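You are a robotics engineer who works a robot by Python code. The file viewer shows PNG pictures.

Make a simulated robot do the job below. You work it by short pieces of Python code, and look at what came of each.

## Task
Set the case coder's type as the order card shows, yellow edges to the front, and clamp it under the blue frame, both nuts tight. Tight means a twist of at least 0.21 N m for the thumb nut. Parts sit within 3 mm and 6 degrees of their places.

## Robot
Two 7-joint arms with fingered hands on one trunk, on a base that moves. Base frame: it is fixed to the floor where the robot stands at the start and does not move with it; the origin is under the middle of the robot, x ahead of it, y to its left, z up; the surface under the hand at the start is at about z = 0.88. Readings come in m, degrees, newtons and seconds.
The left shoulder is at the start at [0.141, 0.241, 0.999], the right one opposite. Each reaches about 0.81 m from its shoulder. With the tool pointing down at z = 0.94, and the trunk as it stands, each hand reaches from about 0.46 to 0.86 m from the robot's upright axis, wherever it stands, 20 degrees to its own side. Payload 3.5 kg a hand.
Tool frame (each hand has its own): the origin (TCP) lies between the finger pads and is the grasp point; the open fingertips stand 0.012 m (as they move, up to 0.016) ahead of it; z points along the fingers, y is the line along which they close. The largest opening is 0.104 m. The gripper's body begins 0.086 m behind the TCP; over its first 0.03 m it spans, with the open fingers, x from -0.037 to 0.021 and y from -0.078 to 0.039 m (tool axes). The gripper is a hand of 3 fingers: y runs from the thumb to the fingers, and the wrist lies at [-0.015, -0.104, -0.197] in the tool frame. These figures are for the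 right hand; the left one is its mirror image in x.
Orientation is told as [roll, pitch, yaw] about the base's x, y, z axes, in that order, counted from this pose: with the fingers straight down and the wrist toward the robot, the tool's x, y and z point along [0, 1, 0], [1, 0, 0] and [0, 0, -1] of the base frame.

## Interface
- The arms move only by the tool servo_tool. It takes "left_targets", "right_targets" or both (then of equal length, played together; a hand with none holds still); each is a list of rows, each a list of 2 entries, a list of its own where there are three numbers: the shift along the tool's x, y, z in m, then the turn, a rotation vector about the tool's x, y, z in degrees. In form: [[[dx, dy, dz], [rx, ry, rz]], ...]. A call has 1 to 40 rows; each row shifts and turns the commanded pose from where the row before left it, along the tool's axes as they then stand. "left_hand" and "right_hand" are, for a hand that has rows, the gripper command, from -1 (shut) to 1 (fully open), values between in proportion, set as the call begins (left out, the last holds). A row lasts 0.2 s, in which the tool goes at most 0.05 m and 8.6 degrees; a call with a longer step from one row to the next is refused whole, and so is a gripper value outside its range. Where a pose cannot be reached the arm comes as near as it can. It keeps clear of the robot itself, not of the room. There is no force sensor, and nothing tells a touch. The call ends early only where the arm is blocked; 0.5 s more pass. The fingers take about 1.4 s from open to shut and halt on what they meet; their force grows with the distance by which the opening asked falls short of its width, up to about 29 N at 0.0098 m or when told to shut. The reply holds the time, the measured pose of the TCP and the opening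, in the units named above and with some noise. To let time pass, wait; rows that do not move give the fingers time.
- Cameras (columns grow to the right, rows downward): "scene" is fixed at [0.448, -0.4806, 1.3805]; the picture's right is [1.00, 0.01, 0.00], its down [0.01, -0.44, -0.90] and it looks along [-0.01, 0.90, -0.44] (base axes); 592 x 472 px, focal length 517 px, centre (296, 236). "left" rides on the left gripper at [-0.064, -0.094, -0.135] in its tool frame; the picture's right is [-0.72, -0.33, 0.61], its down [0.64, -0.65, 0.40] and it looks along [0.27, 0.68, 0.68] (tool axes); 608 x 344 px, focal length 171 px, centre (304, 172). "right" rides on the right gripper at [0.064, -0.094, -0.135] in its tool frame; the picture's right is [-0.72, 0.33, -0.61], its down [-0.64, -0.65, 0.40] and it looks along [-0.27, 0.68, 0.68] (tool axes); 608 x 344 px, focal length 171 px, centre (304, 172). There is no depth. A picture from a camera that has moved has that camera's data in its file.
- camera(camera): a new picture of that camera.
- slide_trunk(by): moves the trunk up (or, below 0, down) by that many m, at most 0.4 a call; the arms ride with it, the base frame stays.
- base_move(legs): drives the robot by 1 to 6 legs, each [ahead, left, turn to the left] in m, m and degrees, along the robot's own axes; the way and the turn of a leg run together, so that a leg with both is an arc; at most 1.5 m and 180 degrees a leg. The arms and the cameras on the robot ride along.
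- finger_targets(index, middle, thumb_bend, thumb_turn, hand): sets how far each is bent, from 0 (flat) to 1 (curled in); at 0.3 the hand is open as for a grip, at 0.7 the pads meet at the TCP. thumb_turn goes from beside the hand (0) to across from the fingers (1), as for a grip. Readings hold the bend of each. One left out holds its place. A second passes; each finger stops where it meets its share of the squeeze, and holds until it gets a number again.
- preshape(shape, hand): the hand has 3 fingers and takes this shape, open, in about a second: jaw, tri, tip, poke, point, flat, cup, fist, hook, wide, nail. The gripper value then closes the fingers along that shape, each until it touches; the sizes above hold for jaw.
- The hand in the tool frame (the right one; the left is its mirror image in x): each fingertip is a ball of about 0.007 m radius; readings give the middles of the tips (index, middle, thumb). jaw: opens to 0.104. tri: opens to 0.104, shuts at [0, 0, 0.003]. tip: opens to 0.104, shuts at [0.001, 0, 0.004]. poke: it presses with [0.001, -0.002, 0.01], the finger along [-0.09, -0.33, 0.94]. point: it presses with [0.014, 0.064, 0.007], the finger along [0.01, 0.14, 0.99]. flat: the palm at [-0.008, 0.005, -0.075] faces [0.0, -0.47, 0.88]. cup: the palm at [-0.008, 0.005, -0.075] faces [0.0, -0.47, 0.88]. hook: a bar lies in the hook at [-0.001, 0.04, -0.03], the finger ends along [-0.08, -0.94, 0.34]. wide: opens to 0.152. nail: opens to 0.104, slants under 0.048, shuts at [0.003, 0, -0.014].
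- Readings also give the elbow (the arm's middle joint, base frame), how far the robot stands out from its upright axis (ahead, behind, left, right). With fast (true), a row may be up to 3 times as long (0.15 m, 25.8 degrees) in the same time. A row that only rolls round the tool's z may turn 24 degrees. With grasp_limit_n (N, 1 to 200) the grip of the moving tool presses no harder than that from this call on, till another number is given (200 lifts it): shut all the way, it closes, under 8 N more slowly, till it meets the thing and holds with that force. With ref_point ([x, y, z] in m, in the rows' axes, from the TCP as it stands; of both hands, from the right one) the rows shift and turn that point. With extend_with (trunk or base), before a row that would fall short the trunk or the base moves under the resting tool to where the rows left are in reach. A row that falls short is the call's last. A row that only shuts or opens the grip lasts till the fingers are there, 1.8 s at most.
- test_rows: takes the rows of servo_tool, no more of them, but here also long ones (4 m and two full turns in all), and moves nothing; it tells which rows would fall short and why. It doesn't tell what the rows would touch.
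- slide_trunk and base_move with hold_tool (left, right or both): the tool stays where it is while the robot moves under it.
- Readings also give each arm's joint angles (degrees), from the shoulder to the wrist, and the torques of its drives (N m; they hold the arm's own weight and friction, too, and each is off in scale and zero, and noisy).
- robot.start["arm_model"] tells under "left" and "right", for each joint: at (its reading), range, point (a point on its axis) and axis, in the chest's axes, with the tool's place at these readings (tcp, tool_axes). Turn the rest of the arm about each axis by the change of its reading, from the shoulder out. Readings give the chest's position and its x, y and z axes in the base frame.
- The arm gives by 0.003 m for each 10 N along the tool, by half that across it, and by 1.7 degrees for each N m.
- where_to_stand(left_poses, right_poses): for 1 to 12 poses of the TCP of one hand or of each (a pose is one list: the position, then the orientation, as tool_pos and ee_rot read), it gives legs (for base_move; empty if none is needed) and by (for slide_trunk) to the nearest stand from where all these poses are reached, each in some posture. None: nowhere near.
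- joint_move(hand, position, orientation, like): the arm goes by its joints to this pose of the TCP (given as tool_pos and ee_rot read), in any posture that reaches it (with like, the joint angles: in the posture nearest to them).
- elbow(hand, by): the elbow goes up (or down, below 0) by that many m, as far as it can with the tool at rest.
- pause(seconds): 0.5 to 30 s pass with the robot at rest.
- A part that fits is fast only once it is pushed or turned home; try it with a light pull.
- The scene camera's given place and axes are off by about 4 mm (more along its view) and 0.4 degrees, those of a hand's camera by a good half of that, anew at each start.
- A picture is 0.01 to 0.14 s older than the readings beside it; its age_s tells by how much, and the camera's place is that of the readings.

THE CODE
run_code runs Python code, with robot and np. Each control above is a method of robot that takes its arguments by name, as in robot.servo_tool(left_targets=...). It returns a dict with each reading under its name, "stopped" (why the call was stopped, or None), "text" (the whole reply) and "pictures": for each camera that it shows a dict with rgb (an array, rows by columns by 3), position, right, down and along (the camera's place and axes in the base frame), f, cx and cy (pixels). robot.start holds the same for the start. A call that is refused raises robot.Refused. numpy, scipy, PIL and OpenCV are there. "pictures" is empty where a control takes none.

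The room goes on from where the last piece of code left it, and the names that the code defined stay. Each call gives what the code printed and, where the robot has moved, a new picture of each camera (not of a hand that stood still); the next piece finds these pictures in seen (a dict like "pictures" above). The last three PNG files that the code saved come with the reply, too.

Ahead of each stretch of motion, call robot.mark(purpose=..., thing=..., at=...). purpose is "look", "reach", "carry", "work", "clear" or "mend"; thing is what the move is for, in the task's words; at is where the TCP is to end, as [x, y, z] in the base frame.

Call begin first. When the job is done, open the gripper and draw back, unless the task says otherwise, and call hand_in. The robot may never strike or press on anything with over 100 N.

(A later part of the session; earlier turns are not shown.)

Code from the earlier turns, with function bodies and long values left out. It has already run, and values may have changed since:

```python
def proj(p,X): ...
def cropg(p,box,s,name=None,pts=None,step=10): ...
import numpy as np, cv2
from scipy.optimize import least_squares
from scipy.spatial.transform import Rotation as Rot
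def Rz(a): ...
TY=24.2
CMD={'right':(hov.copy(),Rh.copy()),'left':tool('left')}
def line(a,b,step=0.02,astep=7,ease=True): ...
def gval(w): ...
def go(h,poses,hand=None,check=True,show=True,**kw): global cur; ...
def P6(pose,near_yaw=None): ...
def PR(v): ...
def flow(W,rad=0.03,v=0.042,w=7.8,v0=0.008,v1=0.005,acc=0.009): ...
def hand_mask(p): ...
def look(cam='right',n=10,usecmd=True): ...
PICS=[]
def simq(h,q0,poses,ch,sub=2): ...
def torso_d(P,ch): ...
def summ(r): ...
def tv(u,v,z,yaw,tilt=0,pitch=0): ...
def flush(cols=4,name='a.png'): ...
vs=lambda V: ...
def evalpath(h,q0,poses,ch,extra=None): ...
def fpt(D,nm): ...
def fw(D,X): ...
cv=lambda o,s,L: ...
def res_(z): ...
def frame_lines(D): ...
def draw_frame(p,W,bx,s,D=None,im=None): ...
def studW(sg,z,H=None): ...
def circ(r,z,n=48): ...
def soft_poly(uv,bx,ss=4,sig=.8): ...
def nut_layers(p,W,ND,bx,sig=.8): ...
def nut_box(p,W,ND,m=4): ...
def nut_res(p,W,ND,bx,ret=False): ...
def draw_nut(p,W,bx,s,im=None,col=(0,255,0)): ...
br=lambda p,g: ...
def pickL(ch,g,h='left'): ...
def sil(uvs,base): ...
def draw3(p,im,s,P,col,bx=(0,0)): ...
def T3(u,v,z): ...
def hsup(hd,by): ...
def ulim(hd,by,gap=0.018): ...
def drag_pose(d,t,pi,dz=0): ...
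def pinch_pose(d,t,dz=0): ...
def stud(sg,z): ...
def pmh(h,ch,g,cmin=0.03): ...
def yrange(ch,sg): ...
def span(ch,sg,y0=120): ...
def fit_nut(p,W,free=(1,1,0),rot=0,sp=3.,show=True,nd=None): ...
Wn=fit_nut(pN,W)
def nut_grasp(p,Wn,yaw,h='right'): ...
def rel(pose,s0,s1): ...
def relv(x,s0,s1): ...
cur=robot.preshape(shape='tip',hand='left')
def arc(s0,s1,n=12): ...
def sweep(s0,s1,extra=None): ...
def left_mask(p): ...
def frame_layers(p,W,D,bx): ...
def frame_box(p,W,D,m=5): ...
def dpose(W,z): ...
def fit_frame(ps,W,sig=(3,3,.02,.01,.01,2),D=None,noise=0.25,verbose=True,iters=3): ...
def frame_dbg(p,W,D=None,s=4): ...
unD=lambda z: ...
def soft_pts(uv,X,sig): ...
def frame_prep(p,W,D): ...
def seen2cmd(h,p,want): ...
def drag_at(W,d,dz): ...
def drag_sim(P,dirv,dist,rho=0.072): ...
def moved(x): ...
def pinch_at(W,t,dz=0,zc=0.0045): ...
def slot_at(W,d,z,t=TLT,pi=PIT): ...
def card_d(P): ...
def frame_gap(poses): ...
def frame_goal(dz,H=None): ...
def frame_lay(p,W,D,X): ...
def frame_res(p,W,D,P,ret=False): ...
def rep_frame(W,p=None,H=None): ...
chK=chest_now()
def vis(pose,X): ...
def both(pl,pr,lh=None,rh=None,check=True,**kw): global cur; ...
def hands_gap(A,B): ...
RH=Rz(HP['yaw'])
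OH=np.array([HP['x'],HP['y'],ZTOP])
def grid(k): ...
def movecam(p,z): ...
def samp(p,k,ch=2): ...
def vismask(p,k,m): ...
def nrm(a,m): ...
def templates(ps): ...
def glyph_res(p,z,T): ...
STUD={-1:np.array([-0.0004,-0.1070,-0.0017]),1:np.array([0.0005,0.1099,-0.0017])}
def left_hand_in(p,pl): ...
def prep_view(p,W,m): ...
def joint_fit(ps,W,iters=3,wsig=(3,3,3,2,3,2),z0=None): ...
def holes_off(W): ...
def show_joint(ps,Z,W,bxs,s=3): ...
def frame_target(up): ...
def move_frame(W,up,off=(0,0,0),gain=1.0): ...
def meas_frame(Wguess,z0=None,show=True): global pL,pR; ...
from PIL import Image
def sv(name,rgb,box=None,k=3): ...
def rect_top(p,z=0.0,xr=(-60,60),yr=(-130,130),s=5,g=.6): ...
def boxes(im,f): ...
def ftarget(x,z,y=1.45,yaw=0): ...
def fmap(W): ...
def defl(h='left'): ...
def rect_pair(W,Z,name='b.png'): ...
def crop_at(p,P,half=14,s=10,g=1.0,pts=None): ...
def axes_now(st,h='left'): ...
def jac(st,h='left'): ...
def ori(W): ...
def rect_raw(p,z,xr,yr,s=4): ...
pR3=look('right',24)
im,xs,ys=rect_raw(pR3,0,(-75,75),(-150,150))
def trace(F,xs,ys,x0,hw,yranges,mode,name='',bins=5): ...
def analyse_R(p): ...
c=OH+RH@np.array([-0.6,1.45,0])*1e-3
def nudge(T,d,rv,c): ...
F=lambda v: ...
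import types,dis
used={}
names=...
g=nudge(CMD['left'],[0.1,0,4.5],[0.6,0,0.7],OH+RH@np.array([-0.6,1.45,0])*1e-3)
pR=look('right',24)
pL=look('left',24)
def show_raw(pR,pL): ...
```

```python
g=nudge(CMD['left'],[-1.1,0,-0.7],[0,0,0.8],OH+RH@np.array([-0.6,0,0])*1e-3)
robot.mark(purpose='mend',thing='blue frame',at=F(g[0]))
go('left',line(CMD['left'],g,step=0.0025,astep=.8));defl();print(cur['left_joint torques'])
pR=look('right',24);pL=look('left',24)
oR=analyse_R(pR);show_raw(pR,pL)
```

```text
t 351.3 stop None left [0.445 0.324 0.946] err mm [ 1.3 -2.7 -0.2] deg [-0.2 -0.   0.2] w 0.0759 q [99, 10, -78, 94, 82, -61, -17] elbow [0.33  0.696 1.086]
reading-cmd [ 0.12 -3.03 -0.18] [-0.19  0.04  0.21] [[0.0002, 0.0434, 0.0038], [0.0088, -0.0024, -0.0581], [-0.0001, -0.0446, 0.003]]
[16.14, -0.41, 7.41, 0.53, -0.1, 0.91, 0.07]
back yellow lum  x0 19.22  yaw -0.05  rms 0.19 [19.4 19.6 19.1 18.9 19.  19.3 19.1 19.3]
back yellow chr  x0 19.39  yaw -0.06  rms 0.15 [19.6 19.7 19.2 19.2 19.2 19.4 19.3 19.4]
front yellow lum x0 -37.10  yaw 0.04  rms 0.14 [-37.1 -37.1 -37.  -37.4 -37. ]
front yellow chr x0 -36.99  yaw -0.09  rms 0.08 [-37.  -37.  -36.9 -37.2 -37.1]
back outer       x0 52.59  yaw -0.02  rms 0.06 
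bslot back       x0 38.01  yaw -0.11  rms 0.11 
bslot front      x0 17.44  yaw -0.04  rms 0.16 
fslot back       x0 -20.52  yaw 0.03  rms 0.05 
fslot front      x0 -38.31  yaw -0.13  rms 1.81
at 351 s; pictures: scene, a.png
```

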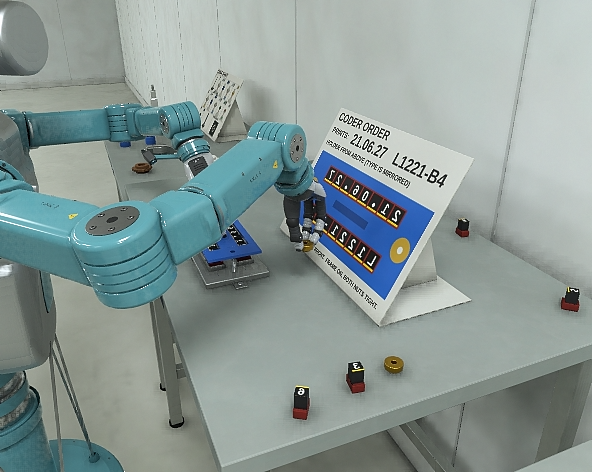

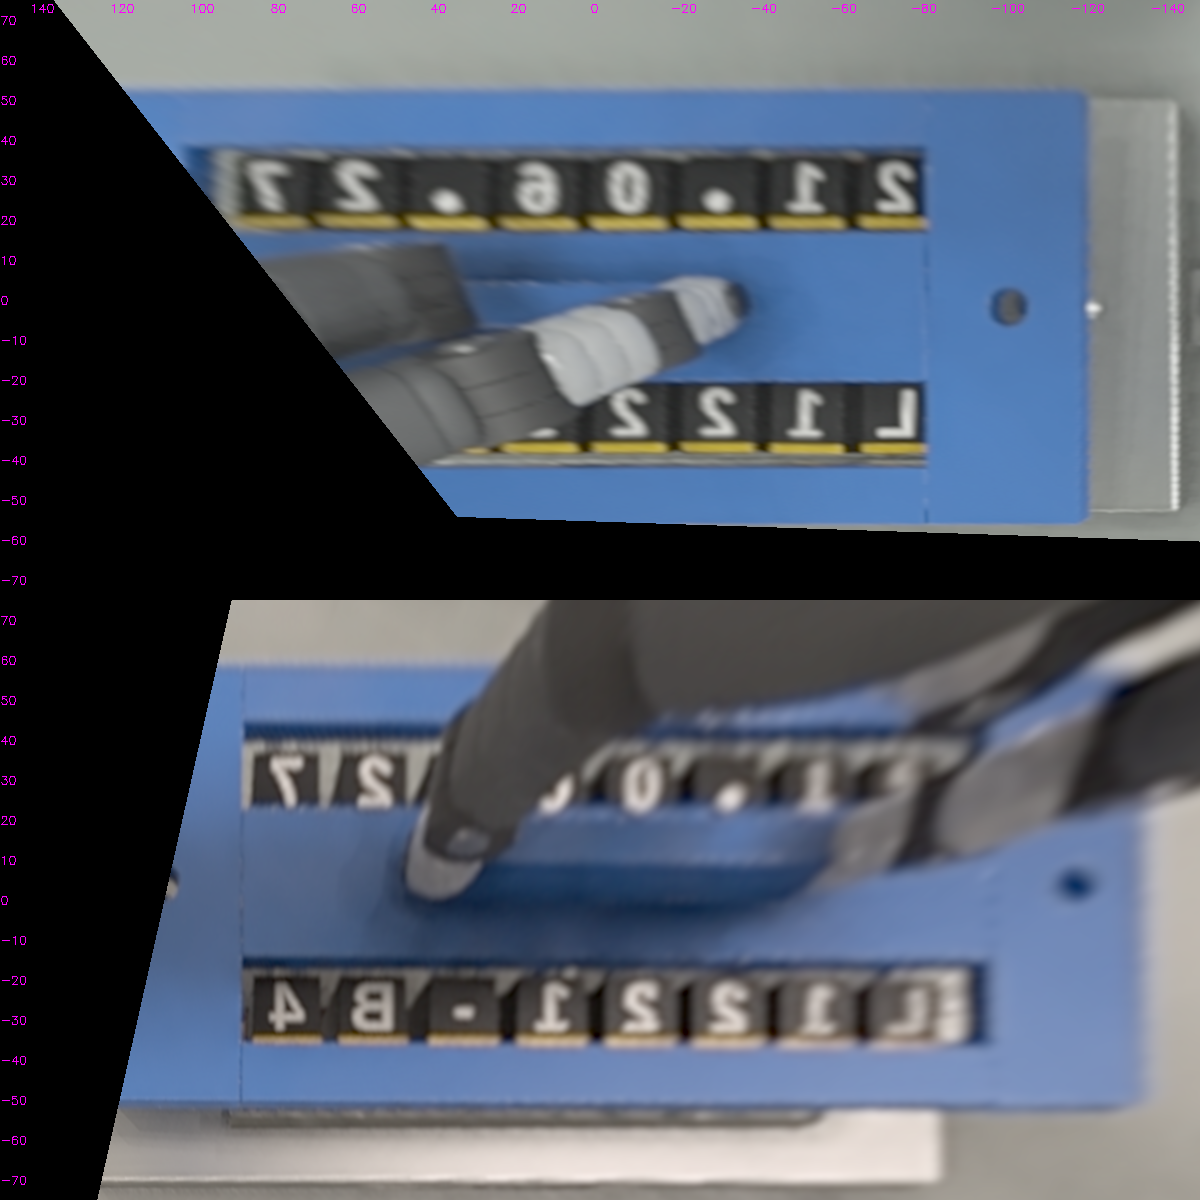

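```python
g=nudge(CMD['left'],[0.2,0,-3.2],[0,0,0],OH)
robot.mark(purpose='carry',thing='blue frame',at=F(g[0]))
go('left',line(CMD['left'],g,step=0.0025));defl();print(cur['left_joint torques'])
pR=look('right',24);pL=look('left',24)
oR=analyse_R(pR);show_raw(pR,pL)
```

```text
t 352.0 stop None left [0.445 0.325 0.944] err mm [ 1.1 -2.1  0.7] deg [-0.2 -0.   0.2] w 0.0759 q [98, 10, -78, 94, 82, -61, -17] elbow [0.328 0.697 1.084]
reading-cmd [ 0.2  -2.38  0.72] [-0.19  0.04  0.21] [[0.0002, 0.0434, 0.0038], [0.0088, -0.0024, -0.0581], [-0.0001, -0.0446, 0.003]]
[15.38, -0.62, 7.29, 0.51, -0.11, 0.94, -0.01]
back yellow lum  x0 19.24  yaw -0.05  rms 0.19 [19.4 19.6 19.1 18.9 19.1 19.3 19.1 19.4]
back yellow chr  x0 19.45  yaw -0.05  rms 0.14 [19.6 19.7 19.3 19.2 19.3 19.5 19.4 19.5]
front yellow lum x0 -37.07  yaw -0.00  rms 0.12 [-37.1 -37.1 -37.  -37.3 -37. ]
front yellow chr x0 -36.98  yaw -0.10  rms 0.07 [-37.  -37.  -36.9 -37.2 -37.1]
back outer       x0 52.55  yaw 0.01  rms 0.06 
bslot back       x0 38.21  yaw -0.01  rms 0.09 
bslot front      x0 17.60  yaw -0.02  rms 0.17 
fslot back       x0 -19.68  yaw 0.03  rms 0.09 
fslot front      x0 -38.27  yaw -0.12  rms 1.17
at 352 s; pictures: scene, a.png
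```

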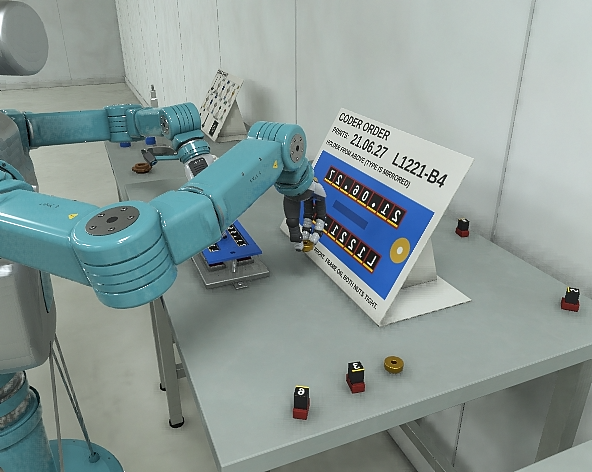

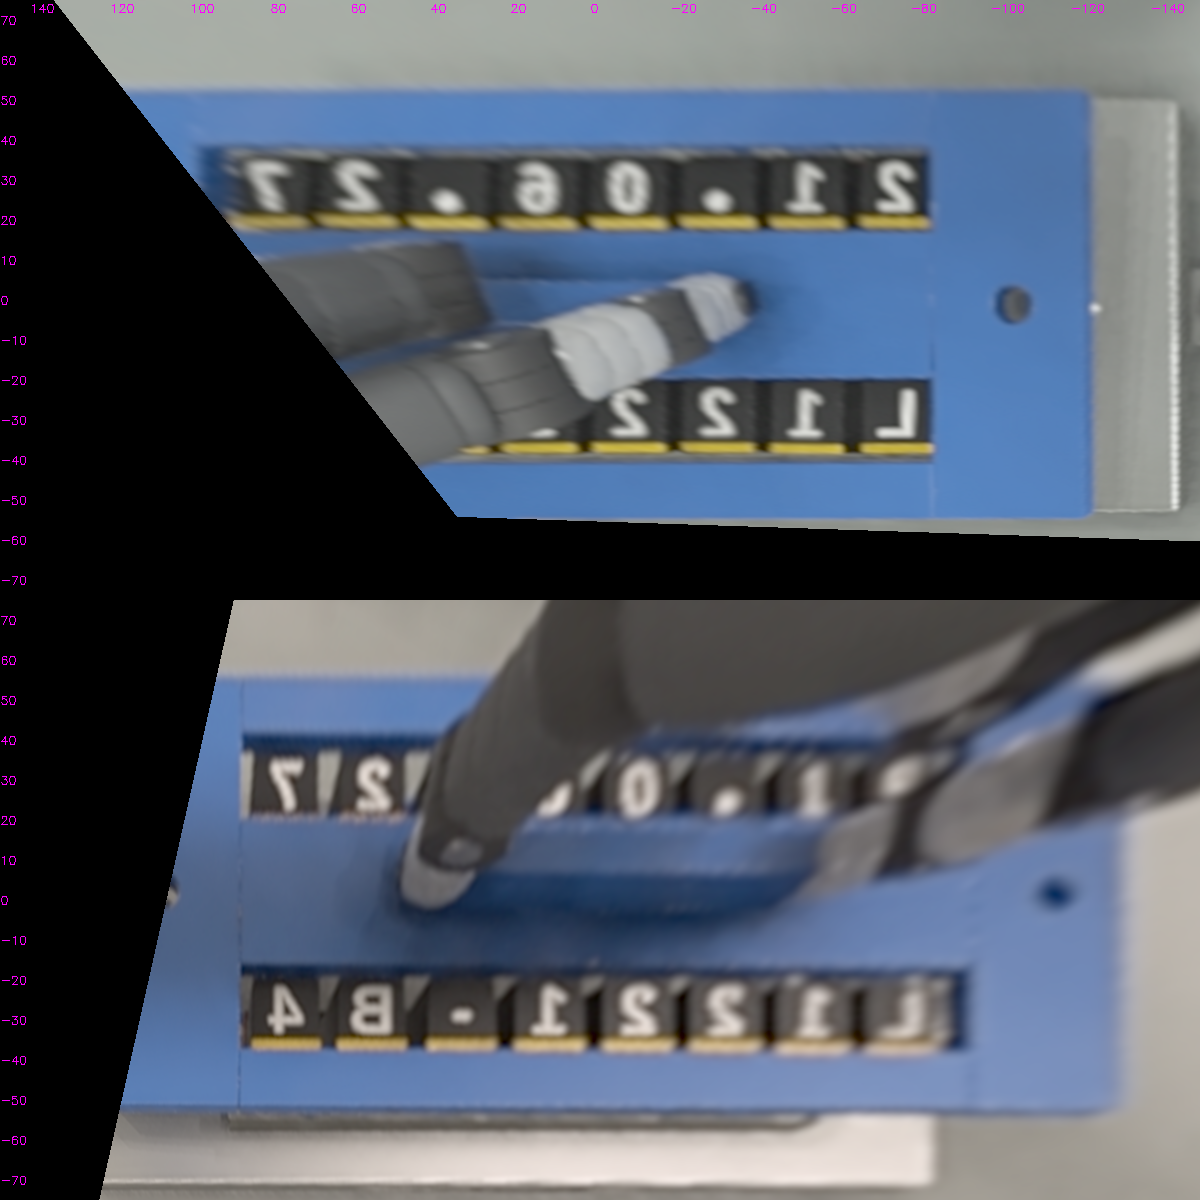

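```python
g=nudge(CMD['left'],[0,0,-6],[0,0,0],OH)
robot.mark(purpose='carry',thing='blue frame',at=F(g[0]))
go('left',line(CMD['left'],g,step=0.0025));defl();print(cur['left_joint torques'])
pR=look('right',16);pL=look('left',16)
show_raw(pR,pL)
```

```text
t 353.0 stop None left [0.446 0.326 0.939] err mm [ 1.2 -0.8  1.3] deg [-0.2 -0.   0.2] w 0.0759 q [98, 10, -79, 94, 82, -61, -17] elbow [0.329 0.694 1.082]
reading-cmd [ 0.8  -1.23  1.32] [-0.19  0.04  0.21] [[0.0002, 0.0434, 0.0038], [0.0088, -0.0024, -0.0581], [-0.0001, -0.0446, 0.003]]
[15.48, -0.35, 7.3, 1.05, -0.09, 0.89, 0.1]
at 353 s; pictures: scene, left, a.png
```

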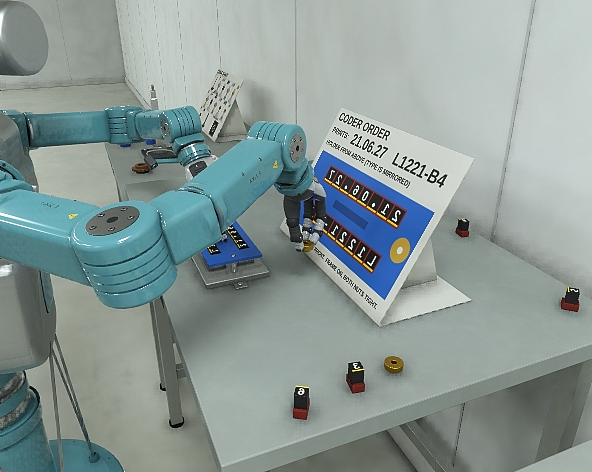

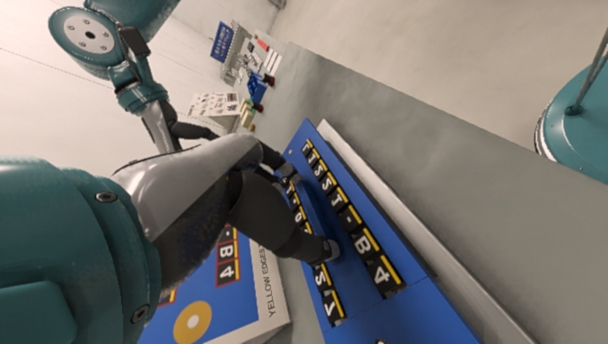

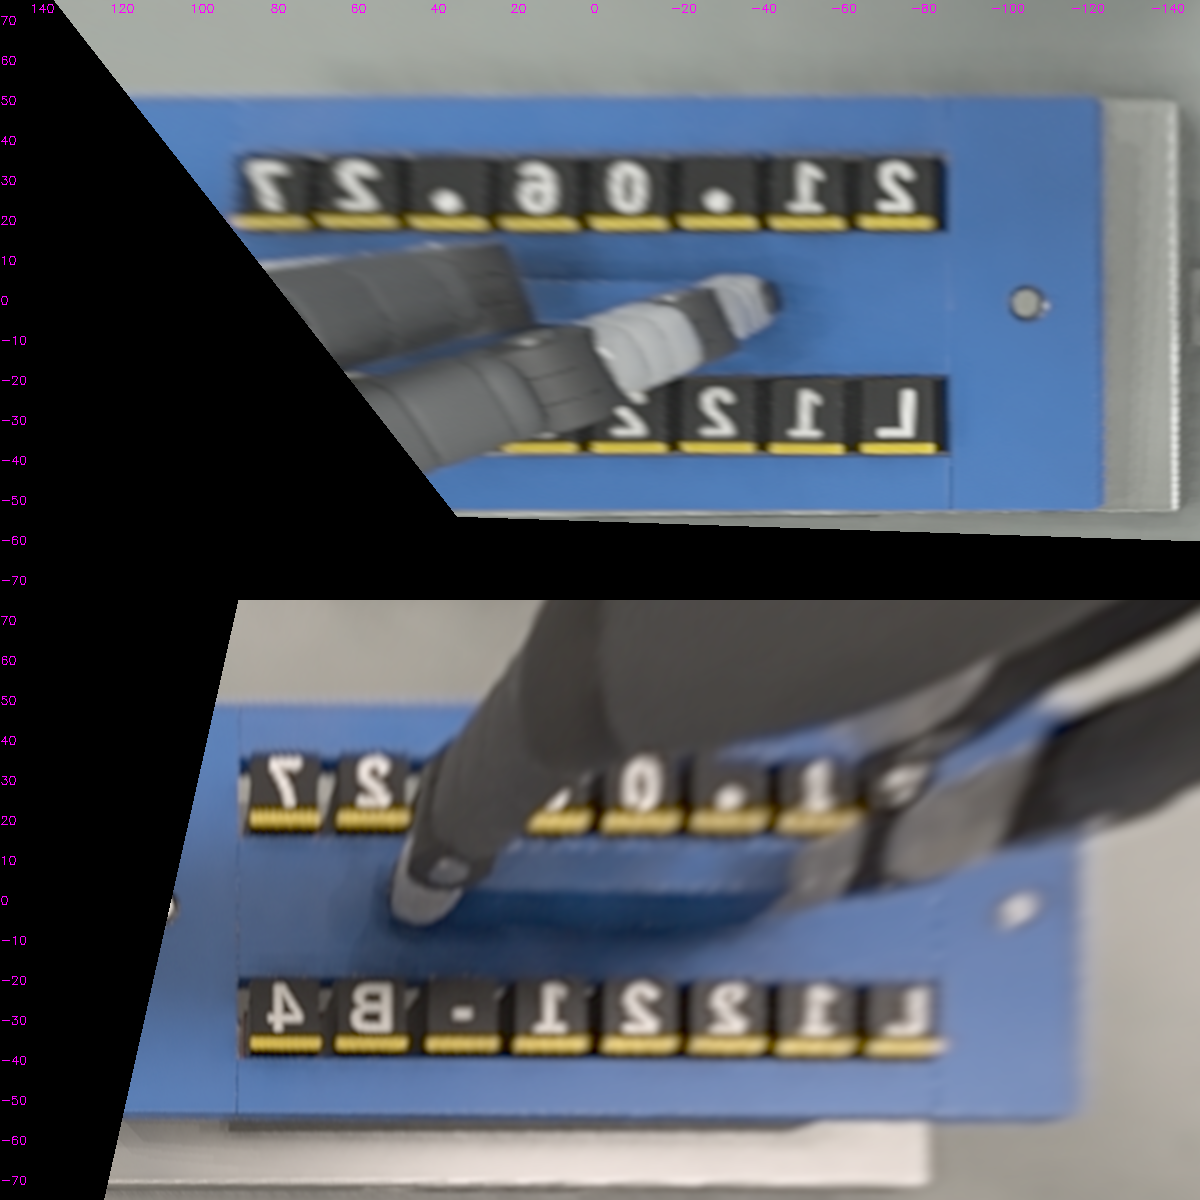

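```python
g=nudge(CMD['left'],[0,0,-16.5],[0,0,0],OH)
robot.mark(purpose='carry',thing='blue frame',at=F(g[0]))
go('left',line(CMD['left'],g,step=0.005));defl();print(cur['left_joint torques'])
pR=look('right',16);pL=look('left',16)
Wg=ftarget(-1.0,-21.5)
for p_ in(pR,pL):
    m=np.ones((344,608))
    # hide the stems and the hands
    for k_ in[(r_,i_) for r_ in'bf' for i_ in range(8)]:
        V_=np.array([[a*10.5+28*(1 if k_[0]=='b' else -1)-1,b*12+(3.5-k_[1])*21.96+1.4,z_] for a in(-1,1) for b in(-1,1) for z_ in(2,-17)])*1e-3@RH.T+OH
        cv2.fillConvexPoly(m,np.int32(cv2.convexHull(np.float32(proj(p_,V_)))),0)
    p_['mask']=m*(left_mask(p_) if p_['cam']=='left' else hand_mask(p_)*left_hand_in(p_,pL))
    if p_['cam']=='left': p_['mask'][:150,:285]=0
    else: p_['mask'][:,235:]=0
Wseat=fit_frame([pR,pL],Wg,sig=(3,3,4,2,2,2));fmap(Wseat)
PICS.clear();PICS.append(draw_frame(br(pL,.7),Wseat,(260,105,460,344),3));PICS.append(draw_frame(br(pR,.7),Wseat,(0,0,230,230),3));flush()
```

```text
t 354.3 stop None left [0.446 0.326 0.924] err mm [ 1.1 -0.5  2.7] deg [-0.2 -0.1  0.3] w 0.0759 q [96, 10, -80, 95, 80, -60, -17] elbow [0.328 0.698 1.075]
reading-cmd [ 0.83 -0.91  2.72] [-0.19 -0.06  0.31] [[0.0012, 0.043, 0.0041], [0.0088, -0.0024, -0.0581], [0.0011, -0.0442, 0.0028]]
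[14.15, -1.35, 5.37, 0.3, -0.04, 0.4, 0.06]
frame change [ 0.16  0.72  1.05  0.32 -0.79 -0.1 ] sd [0.02 0.04 0.07 0.04 0.1  0.02] rms 0.073
map: right [  -1.01 -106.33  -21.06] left [ -0.66 110.66 -19.84] rot [ 0.32 -0.79 -0.1 ]
at 354 s; pictures: scene, left, a.png
```

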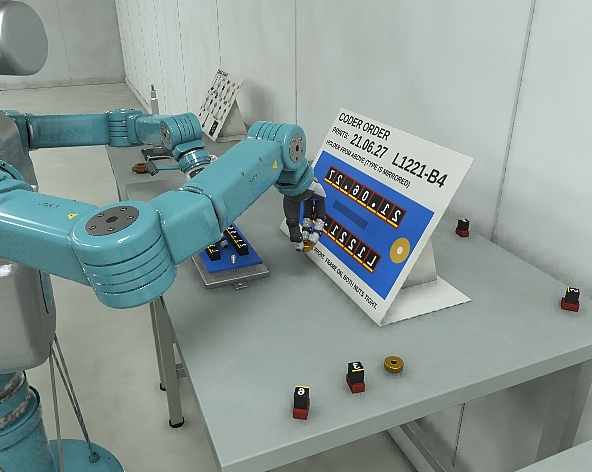

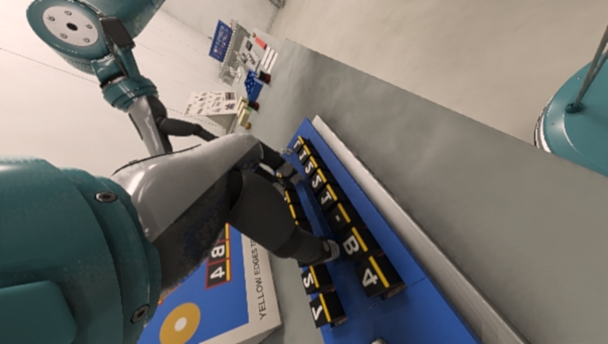

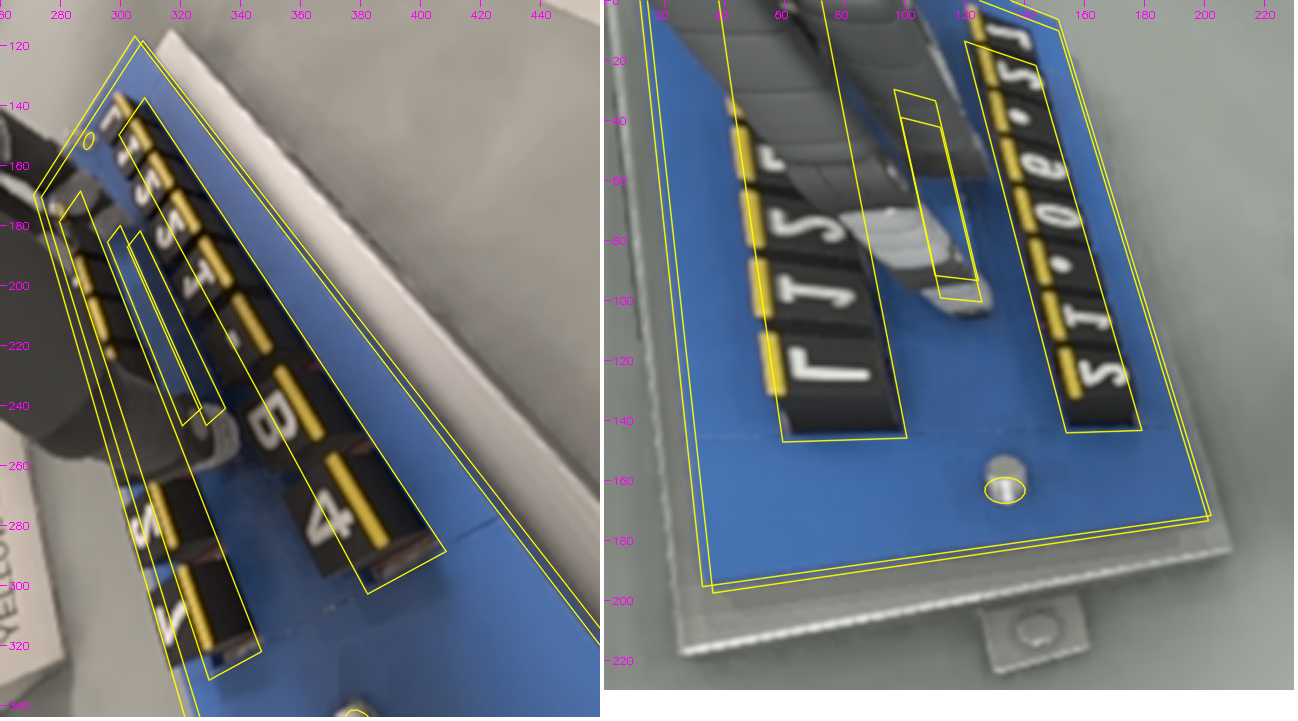

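```python
qR=np.array(cur['right_joint angles']);qL=np.array(cur['left_joint angles'])
chN=(np.array(cur['chest position']),np.array(cur['chest axes']).T);print(chN,chK)
SW_={sg:OH+RH@(STUD[sg]+[0,0,0.0006]) for sg in(-1,1)};print(SW_)
aR=P6(CMD['right'],35);aL=P6(CMD['left'],-90);print(aR,aL)
for y0 in(120,135,150,165):
    hov=np.r_[SW_[-1][:2],SW_[-1][2]+0.0138+0.03,y0,0,0]
    ps=flow([aR,hov]);r=evalpath('right',qR,ps,chN);print(y0,summ(r))
    ps2=[PR(np.r_[SW_[-1][:2],0.935,y,0,0]) for y in np.arange(y0,-91,-15)]
    o_,S_=simq('right',r['q'],ps2,chN)
    if y0==165:
        for y,row in zip(np.arange(y0,-91,-15),o_): print(y,row[:7].round(0),'E',(row[7:10]@Rz(TY)).round(2),'W',(row[10:13]@Rz(TY)).round(2),'torso',torso_d(row[None,7:10],chN).round(3),torso_d(row[None,10:13],chN).round(3))
```

```text
(array([-0.1347,  0.3806,  1.1062]), array([[ 0.8489, -0.4926,  0.1915],
       [ 0.4805,  0.8703,  0.1084],
       [-0.22  ,  0.    ,  0.9755]])) (array([-0.1342,  0.3816,  1.1069]), array([[ 0.8487, -0.4925,  0.1926],
       [ 0.4803,  0.8703,  0.1091],
       [-0.2214,  0.    ,  0.9752]]))
{-1: array([0.3171, 0.3813, 0.9273]), 1: array([0.2323, 0.581 , 0.9273])}
[ 0.4504  0.3395  0.978  35.      0.      0.    ] [  0.2719   0.4806   0.921  -91.2723  14.8395  -0.5289]
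120 arm 125 hand 74 self 283 margin 23(j6) err 0.0 rows 15 dq 7 q [102, 53, -76, 93, 126, -91, -70]
135 arm 125 hand 74 self 277 margin 14(j6) err 0.0 rows 16 dq 8 q [102, 47, -76, 87, 127, -100, -82]
150 arm 126 hand 73 self 273 margin 6(j6) err 0.0 rows 18 dq 8 q [102, 42, -77, 83, 126, -109, -94]
165 arm 127 hand 73 self 274 margin -1(j6) err 0.0 rows 20 dq 8 q [103, 38, -77, 80, 124, -117, -105]
165 [  99.   39.  -79.   81.  121. -113. -107.] E [0.34 0.02 1.09] W [0.55 0.21 1.13] torso [0.367] [0.417]
150 [  99.   43.  -78.   84.  123. -106.  -96.] E [0.33 0.   1.09] W [0.54 0.18 1.13] torso [0.375] [0.422]
135 [ 98.  48. -77.  88. 124. -97. -84.] E [ 0.31 -0.02  1.09] W [0.53 0.15 1.13] torso [0.384] [0.42]
120 [ 97.  53. -77.  94. 123. -88. -72.] E [ 0.3  -0.04  1.09] W [0.51 0.14 1.13] torso [0.392] [0.413]
105 [ 97.  59. -77. 100. 120. -79. -59.] E [ 0.28 -0.06  1.09] W [0.49 0.12 1.13] torso [0.398] [0.401]
90 [ 98.  63. -78. 107. 115. -70. -44.] E [ 0.26 -0.08  1.09] W [0.46 0.11 1.13] torso [0.404] [0.384]
75 [ 99.  67. -80. 114. 107. -63. -25.] E [ 0.24 -0.09  1.1 ] W [0.43 0.11 1.13] torso [0.408] [0.362]
60 [101.  70. -82. 121.  95. -59.  -4.] E [ 0.23 -0.1   1.1 ] W [0.41 0.12 1.13] torso [0.41] [0.338]
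45 [102.  71. -83. 127.  82. -60.  20.] E [ 0.23 -0.1   1.1 ] W [0.38 0.13 1.13] torso [0.411] [0.311]
30 [103.  69. -84. 132.  71. -66.  42.] E [ 0.23 -0.09  1.11] W [0.36 0.15 1.13] torso [0.41] [0.284]
15 [104.  66. -84. 135.  63. -76.  62.] E [ 0.25 -0.08  1.11] W [0.35 0.18 1.13] torso [0.408] [0.259]
0 [104.  61. -85. 136.  59. -88.  80.] E [ 0.27 -0.07  1.11] W [0.34 0.2  1.13] torso [0.403] [0.237]
-15 [ 105.   54.  -85.  135.   59. -100.   97.] E [ 0.29 -0.04  1.11] W [0.34 0.23 1.13] torso [0.395] [0.222]
-30 [ 105.   48.  -85.  132.   61. -110.  112.] E [ 0.31 -0.02  1.11] W [0.35 0.26 1.13] torso [0.384] [0.215]
-45 [ 104.   43.  -85.  127.   65. -119.  126.] E [0.33 0.   1.11] W [0.36 0.28 1.13] torso [0.374] [0.218]
-60 [ 103.   38.  -84.  121.   70. -126.  140.] E [0.34 0.02 1.11] W [0.38 0.3  1.13] torso [0.365] [0.229]
-75 [ 101.   35.  -82.  114.   76. -131.  153.] E [0.35 0.04 1.1 ] W [0.4  0.31 1.13] torso [0.358] [0.247]
-90 [ 100.   32.  -80.  107.   82. -135.  167.] E [0.36 0.05 1.09] W [0.43 0.32 1.13] torso [0.353] [0.271]
at 354 s; pictures: none, as the robot has not moved
```

```python
up=aL+[0,0,0.05,0,0,0]
for (u_,v_,z_,y_,t_) in[(0.42,0.74,1.02,-90,15),(0.42,0.74,1.02,-60,10),(0.45,0.74,1.02,-45,0),(0.45,0.72,1.02,-30,0),(0.48,0.74,1.0,-60,0)]:
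    ps=flow([aL+[0,0,0.002,0,0,0],up,tv(u_,v_,z_,y_,t_)],rad=0.022);r=evalpath('left',qL,ps,chN);print((u_,v_,z_,y_,t_),summ(r),(r['E'][-1]@Rz(TY)).round(2))
    A=ps[-1];print('  gap to right hand on left stud',min(hands_gap(A,PR(np.r_[SW_[1][:2],0.935,y,0,0])) for y in range(-60,170,15)).round(3))
```

```text
(0.42, 0.74, 1.02, -90, 15) arm 99 hand 161 self 167 margin 29(j6) err 0.0 rows 15 dq 6 q [95, 68, -59, 99, 118, -85, -65] [0.14 0.93 1.1 ]
  gap to right hand on left stud 0.087
(0.42, 0.74, 1.02, -60, 10) arm 99 hand 161 self 163 margin 28(j4) err 0.0 rows 15 dq 6 q [99, 73, -63, 109, 106, -75, -30] [0.12 0.93 1.11]
  gap to right hand on left stud 0.09
(0.45, 0.74, 1.02, -45, 0) arm 99 hand 161 self 165 margin 32(j2) err 0.0 rows 15 dq 6 q [100, 67, -65, 100, 103, -77, -15] [0.15 0.92 1.11]
  gap to right hand on left stud 0.108
(0.45, 0.72, 1.02, -30, 0) arm 99 hand 162 self 161 margin 29(j4) err 0.0 rows 14 dq 6 q [103, 67, -67, 109, 93, -75, 8] [0.15 0.92 1.11]
  gap to right hand on left stud 0.105
(0.48, 0.74, 1.0, -60, 0) arm 99 hand 161 self 167 margin 32(j2) err 0.0 rows 15 dq 6 q [98, 59, -65, 86, 109, -81, -37] [0.19 0.9  1.1 ]
  gap to right hand on left stud 0.108
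at 354 s; pictures: none, as the robot has not moved
```

```python
a1=aL+[0,0,0.002,0,0,0]
psL=flow([a1,up,tv(0.47,0.74,1.005,-75,5)],rad=0.02);print(summ(evalpath('left',qL,psL,chN)))
NT=np.array([-0.0002,-0.00055,0.0045]) # disc centre in tool
HUB=NT[2]+0.00325+0.006
def nut_pose(P,yaw,nt=None):
    """TCP 6-vector that puts the hub's lower face at P"""
    nt=NT if nt is None else nt;R=PR([0,0,0,yaw,0,0])[1];return np.r_[P-R@(nt+[0,0,0.00925]),yaw,0,0]
hov=nut_pose(SW_[-1]+[0,0,0.028],138)
psR=[CMD['right']]*4+flow([aR,hov]);print(summ(evalpath('right',qR,psR,chN)))
n=max(len(psL),len(psR));gaps=[hands_gap(psL[min(i,len(psL)-1)],psR[min(i,len(psR)-1)]) for i in range(n)];print(np.round(gaps,3))
assert min(gaps)>0.03
robot.mark(purpose='clear',thing='blue frame',at=F(psL[-1][0]))
go('left',[PR(a1),PR(a1)],hand=gval(0.092))
print(cur['left_fingertips'])
assert cur['left_width']>0.083
robot.mark(purpose='carry',thing='thumb nut',at=F(psR[-1][0]))
both(psL,psR)
pR=look('right',16);pS=look('scene',6)
def nut_view(p,sg,bx=(215,165,345,265),s=7,g=.7,P=None):
    im=cropg(br(p,g),bx,s);P=SW_[sg] if P is None else P
    for V_,col in((circ(.003,0)+P,(255,0,0)),(circ(.0044,-0.0148)+P,(255,255,0))): cv2.polylines(im,[np.int32(((proj(p,V_)-bx[:2])*s-.5)*16)],True,col,1,cv2.LINE_AA,4)
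    return im
im=nut_view(pR,-1);Wn=(pR['tp']+pR['tR']@(NT+[0,0,0.00325]),np.eye(3));PICS.append(draw_nut(pR,Wn,(215,165,345,265),7,im));flush()
```

```text
arm 99 hand 161 self 167 margin 29(j6) err 0.0 rows 15 dq 6 q [98, 58, -63, 85, 112, -86, -52]
arm 125 hand 70 self 275 margin 13(j6) err 0.0 rows 21 dq 7 q [102, 46, -77, 87, 127, -102, -84]
[0.156 0.155 0.156 0.184 0.213 0.237 0.26  0.283 0.307 0.333 0.361 0.386 0.404 0.415 0.421 0.416 0.411 0.407 0.405 0.403 0.403]
t 355.2 stop None left [0.446 0.326 0.923] err mm [ 1.2 -0.6  0.3] deg [-0.2 -0.   0.2] w 0.0826 q [96, 10, -80, 94, 80, -60, -17] elbow [0.328 0.698 1.075]
[[0.0004, 0.0468, 0.0037], [0.0088, -0.0024, -0.0581], [0.0017, -0.0496, 0.0027]]
Traceback (most recent call last):
  File "code226", line 15, in <module>
    assert cur['left_width']>0.083
           ^^^^^^^^^^^^^^^^^^^^^^^
AssertionError
at 355 s; pictures: scene, left
```

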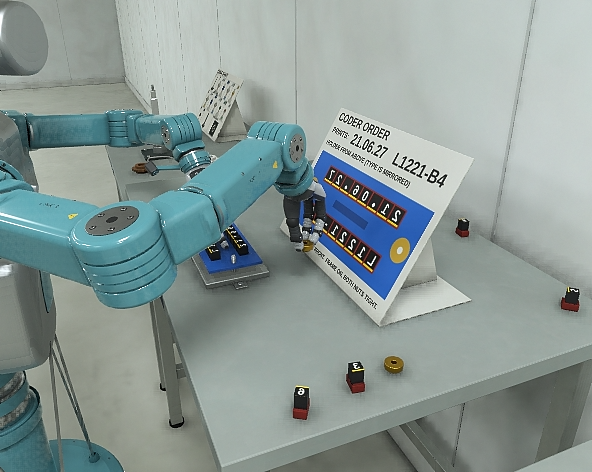

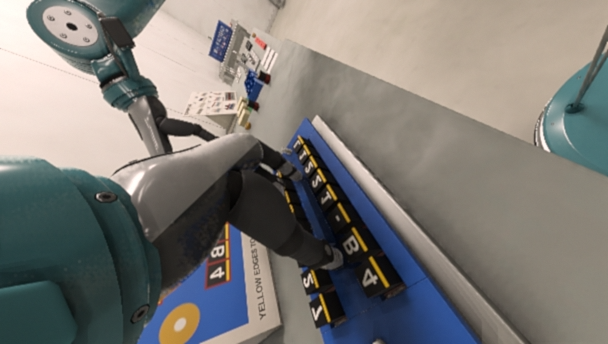

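```python
robot.mark(purpose='carry',thing='thumb nut',at=F(psR[-1][0]))
both(psL,psR)
pR=look('right',16);pS=look('scene',6)
def nut_view(p,sg,bx=(215,165,345,265),s=7,g=.7,P=None):
    im=cropg(br(p,g),bx,s);P=SW_[sg] if P is None else P
    for V_,col in((circ(.003,0)+P,(255,0,0)),(circ(.0044,-0.0148)+P,(255,255,0))): cv2.polylines(im,[np.int32(((proj(p,V_)-bx[:2])*s-.5)*16)],True,col,1,cv2.LINE_AA,4)
    return im
im=nut_view(pR,-1);Wn=(pR['tp']+pR['tR']@(NT+[0,0,0.00325]),np.eye(3));PICS.append(draw_nut(pR,Wn,(215,165,345,265),7,im));flush()
print(cur['right_fingertips'])
```

```text
t 359.9 stop None left [0.47  0.737 1.005] err mm [ 0.9 -3.2  0.2] deg [-0.3 -0.1 -0. ] w 0.0919 q [98, 58, -63, 86, 112, -86, -52] elbow [0.19  0.902 1.099]
t 359.9 stop None right [0.444 0.218 0.968] err mm [-0.8 -0.8 -1.2] deg [-0.2 -0.3 -0.2] w 0.02 q [101, 46, -76, 87, 126, -102, -84] elbow [ 0.323 -0.012  1.104]
[[0.0082, 0.0157, 0.0028], [-0.0084, 0.0161, 0.0026], [0.0012, -0.019, 0.0034]]
at 360 s; pictures: scene, right, left, a.png
```

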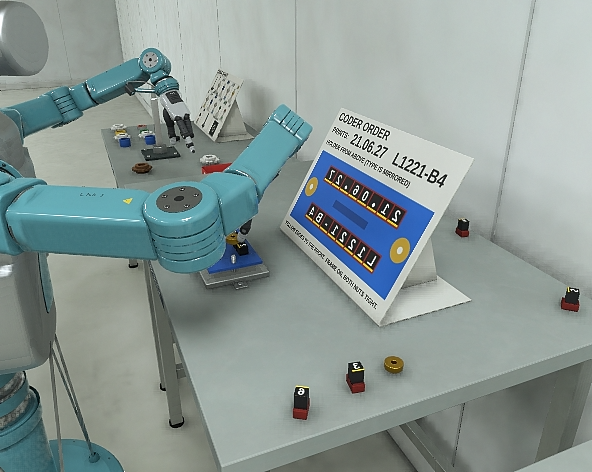

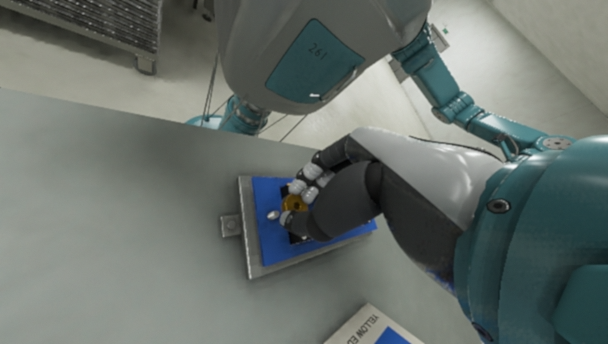

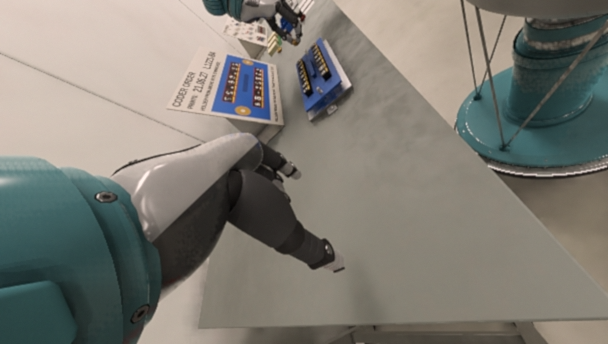

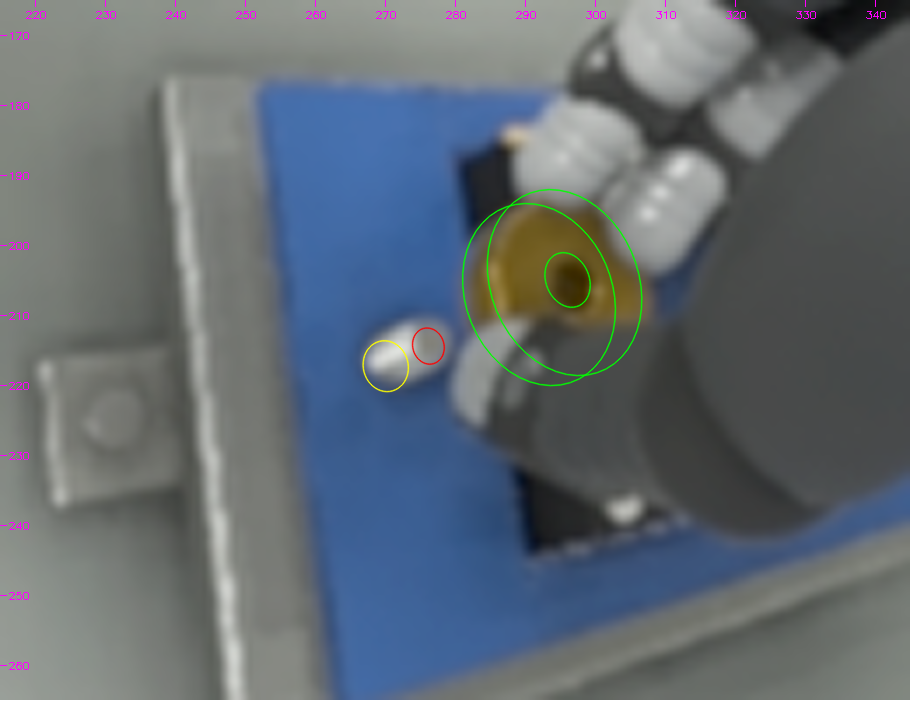

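```python
def fit_stud(p,P,show=True,zsd=0.5,L=0.0148):
    """silhouette of the stud against the blue frame"""
    bx0=proj(p,np.r_[circ(.006,0)+P,circ(.006,-L)+P]);bx=np.int32(np.r_[np.floor(bx0.min(0))-2,np.ceil(bx0.max(0))+2])
    X=np.stack(np.meshgrid(np.arange(bx[0],bx[2])+.5,np.arange(bx[1],bx[3])+.5),-1);I=p['rgb'][bx[1]:bx[3],bx[0]:bx[2]].astype(float);m=(p['mask'] if 'mask' in p else hand_mask(p))[bx[1]:bx[3],bx[0]:bx[2]]
    ch=I[...,2]-I[...,0]
    def model(z):
        Q=P+z[:3]*1e-3;V=np.r_[circ(.003,0),circ(.004,-.001),circ(.004,-L)]+Q;return 1-soft_pts(proj(p,V),X,1.0)
    def res(z):
        M=model(z-10);A=np.stack([M,M*(X[...,0]-X[...,0].mean()),M*(X[...,1]-X[...,1].mean()),np.ones_like(M)],-1)[m>0];k=np.linalg.lstsq(A,ch[m>0],rcond=None)[0]
        return np.r_[(A@k-ch[m>0])/6,(z[2]-10)/zsd*3,(z[:2]-10)/3]
    r=least_squares(res,np.full(3,10.),diff_step=.005);z=r.x-10;Q=P+z*1e-3
    if show: print('stud change',z.round(2),'rms',(6*r.fun.std()).round(1))
    return Q
def nut_tool(p,nt=None,show=True,rot=0):
    nt=NT if nt is None else nt;Wn=(p['tp']+p['tR']@(nt+[0,0,0.00325]),np.eye(3));Wn=fit_nut(p,Wn,free=(1,1,0),rot=rot,show=show)
    return (Wn[0]+Wn[1]@[0,0,0.00325]-p['tp'])@p['tR'],Wn
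Q=fit_stud(pR,SW_[-1]);nt,Wn=nut_tool(pR);print('nut in tool',(nt*1e3).round(2))
PICS.append(nut_view(pR,-1,(255,195,295,235),14,P=Q))
PICS.append(cropg(br(pS,.7),(210,225,260,275),12));flush()
print('nut - stud',((Wn[0]-Q)*1e3).round(2))
```

```text
stud change [-0.72 -0.25  0.05] rms 10.0
nut fit change [-0.96  0.82  0.    0.    0.  ] rms 22.0
nut in tool [-0.68  0.61  4.5 ]
nut - stud [-0.29  0.98 33.46]
at 360 s; pictures: a.png
```

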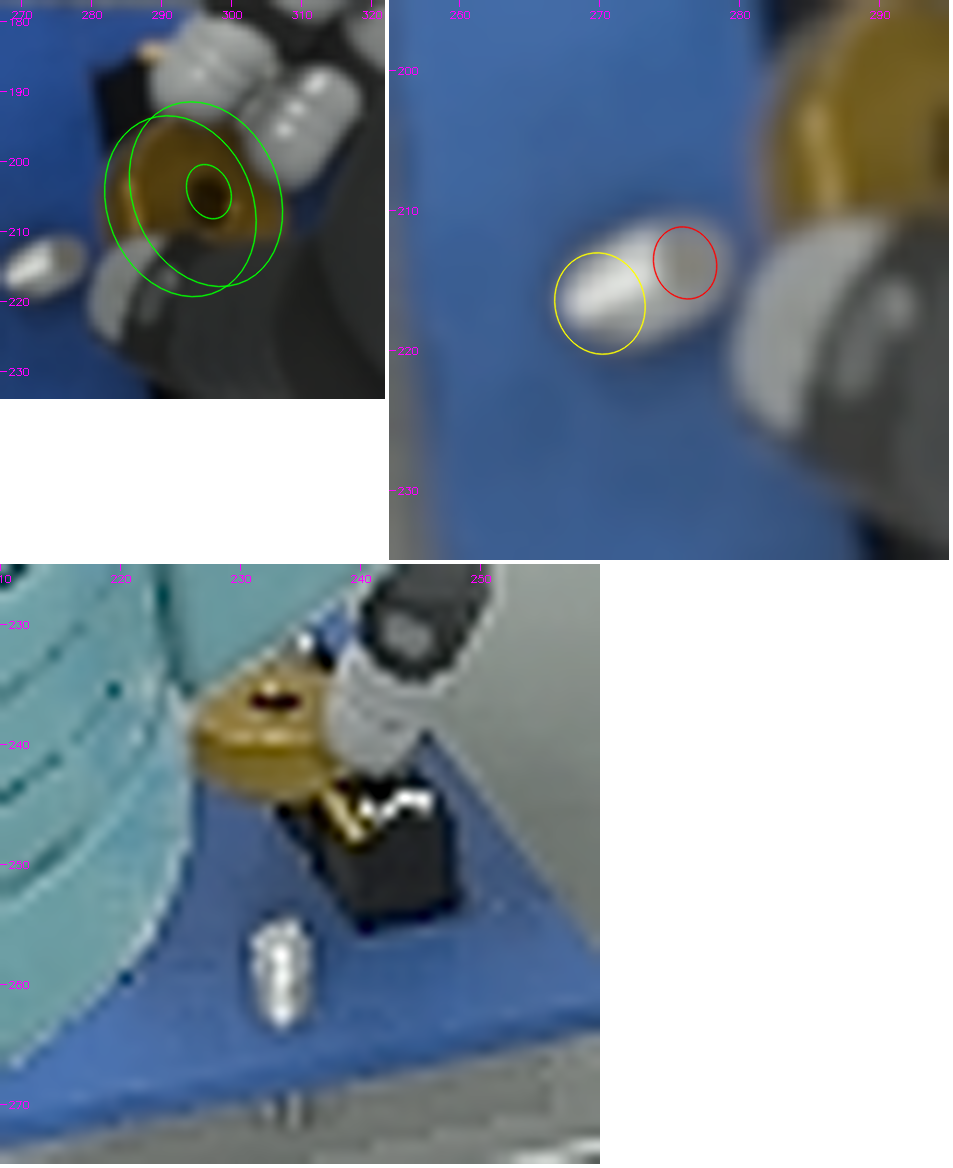

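```python
def finger_mask(p):
    # keep only pixels away from the pads and the thumb (grey, unsaturated things in front of the nut)
    m=np.ones((344,608),np.uint8)
    for poly in ([[278,222],[279,213],[286,208.5],[296,208],[303,210],[312,209],[330,209],[330,240],[278,240]],[[286,190],[290,178],[330,170],[330,200],[313,205],[307,206],[302,203],[300,197],[293,196]]):
        cv2.fillPoly(m,[np.int32(np.array(poly)*16-8)],0,8,4)
    return m.astype(float)
pm_={**pR,'mask':finger_mask(pR)}
nt,Wn=nut_tool(pm_);print('nut in tool',(nt*1e3).round(2),'nut - stud',((Wn[0]-Q)*1e3).round(2))
nt2,Wn2_=nut_tool(pm_,rot=4);print('nut in tool',(nt2*1e3).round(2),'nut - stud',((Wn2_[0]-Q)*1e3).round(2))
print('scene pred: hole',proj(pS,Wn[0]+[0,0,0.0065]),'stud top',proj(pS,Q),'stud base',proj(pS,Q-[0,0,.0148]))
I_=pS['rgb'].astype(float)
sub=I_[234:239,229:238].sum(-1);w_=np.maximum(np.median(sub)-40-sub,0);yy,xx=np.mgrid[234:239,229:238]+.5;print('hole',(w_*xx).sum()/w_.sum(),(w_*yy).sum()/w_.sum())
for r_ in range(253,266):
    pr=I_[r_,228:239,0];w_=np.maximum(pr-np.median(np.r_[pr[:2],pr[-2:]]),0);print(r_+.5,round((w_*(np.arange(228,239)+.5)).sum()/max(w_.sum(),1),2),pr.astype(int))
im=cropg(br(pS,.7),(218,226,250,270),14);draw_nut(pS,Wn,(218,226,250,270),14,im)
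for V_,col in((circ(.003,0)+Q,(255,0,0)),(circ(.0044,-0.0148)+Q,(255,255,0))): cv2.polylines(im,[np.int32(((proj(pS,V_)-(218,226))*14-.5)*16)],True,col,1,cv2.LINE_AA,4)
PICS.append(im);flush()
```

```text
nut fit change [-0.06  0.98  0.    0.    0.  ] rms 11.4
nut in tool [-1.12 -0.2   4.5 ] nut - stud [ 0.61  1.15 33.46]
nut fit change [-1.37  0.78  0.    3.95 29.31] rms 11.2
nut in tool [-0.52  0.99  4.5 ] nut - stud [-2.29  1.16 33.89]
scene pred: hole [231.8825 236.2208] stud top [232.6895 255.7179] stud base [233.1281 262.6694]
hole 233.0145945945946 236.60162162162163
253.5 229.0 [37 37 31 30 27 25 22 27 25 32  6]
254.5 232.88 [40 37 33 28 21 51 63 23 27 25 24]
255.5 233.36 [ 38  37  29  53 140 136 167  15  23  24  29]
256.5 233.09 [ 36  38  28 154 133 152 114  90  16  21  25]
257.5 233.28 [ 40  38  14 101 156 255 120  88  15  26  22]
258.5 233.26 [ 40  38  24 134 109 215 123  98  19  23  25]
259.5 233.28 [ 41  39  25  93 123 240 131  66  21  24  27]
260.5 233.34 [ 39  38  27  67 120 195  86  72  27  28  31]
261.5 233.4 [ 41  39  30  61 127 184 115  66  28  26  33]
262.5 233.44 [ 41  44  34  46 111 221 112  47  42  29  36]
263.5 232.77 [37 43 41 34 43 96 36 25 34 34 32]
264.5 230.26 [38 44 41 39 36 33 35 34 38 37 37]
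265.5 231.38 [37 41 41 40 40 39 38 35 37 37 34]
at 360 s; pictures: a.png
```

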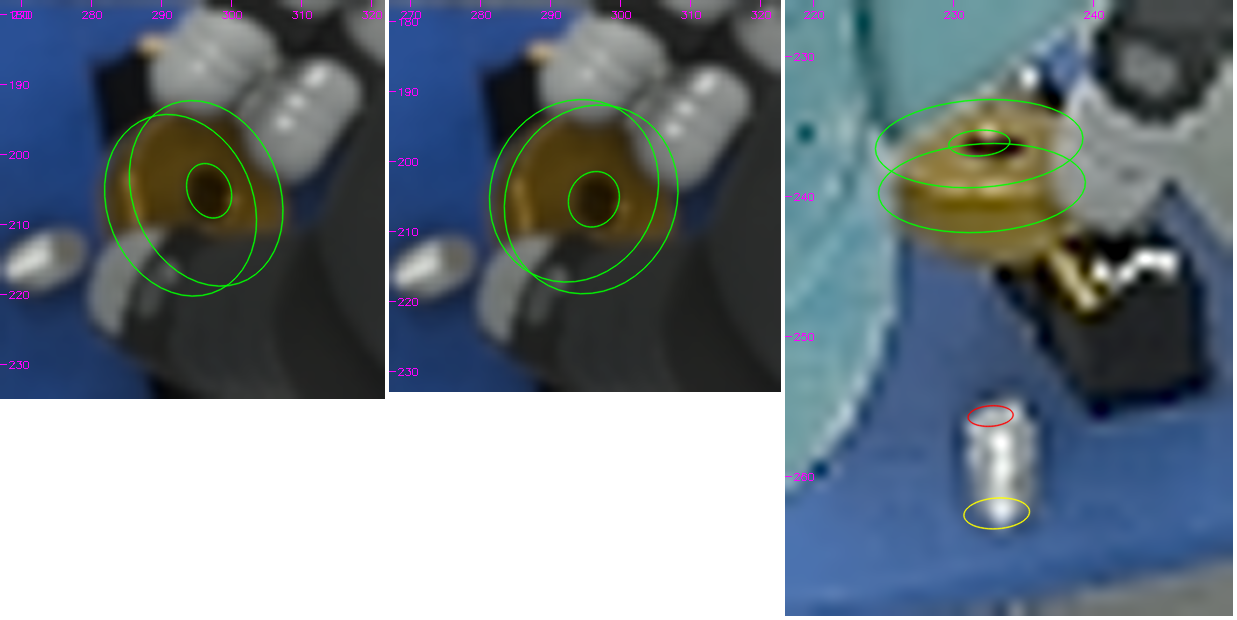

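```python
pR=look('right',40);pS=look('scene',24)
def enh(p,bx,s,ch=0,lo=None,hi=None):
    a=p['rgb'][bx[1]:bx[3],bx[0]:bx[2]].astype(float);a=a[...,ch] if np.isscalar(ch) else a@np.array(ch,float)
    lo=a.min() if lo is None else lo;hi=a.max() if hi is None else hi
    q={'rgb':np.zeros_like(p['rgb'])};q['rgb'][bx[1]:bx[3],bx[0]:bx[2]]=np.uint8(np.clip((a-lo)/(hi-lo),0,1)*255)[...,None];return cropg(q,bx,s,step=5)
bx=(278,190,312,220)
PICS.append(enh(pR,bx,18,0,20,110));PICS.append(enh(pR,bx,18,(1,0,-1),0,80));PICS.append(enh(pR3,bx,18,0,20,150));PICS.append(enh(pS,(222,229,244,248),28,0,0,200));flush()
print(pR['rgb'][199:211,291:303,0])
```

```text
[[ 77  78  77  76  75  74  71  68  64  59  58  74]
 [ 79  81  80  79  77  74  71  69  67  63  58  66]
 [ 82  82  81  77  72  67  65  67  69  67  61  60]
 [ 82  81  77  66  55  49  50  59  68  70  66  62]
 [ 81  79  71  53  38  34  35  46  62  72  71  67]
 [ 80  78  68  48  34  30  29  34  54  73  74  71]
 [ 78  76  65  46  34  32  32  33  58  82  79  74]
 [ 75  74  63  44  34  34  34  40  72 101  90  77]
 [ 70  70  63  48  37  34  34  41  69  94  86  78]
 [ 68  68  64  56  45  38  38  49  71  86  81  79]
 [ 64  61  59  56  54  54  56  65  80  82  78  80]
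 [ 56  46  42  45  54  67  70  69  73  73  73  76]]
at 360 s; pictures: a.png
```

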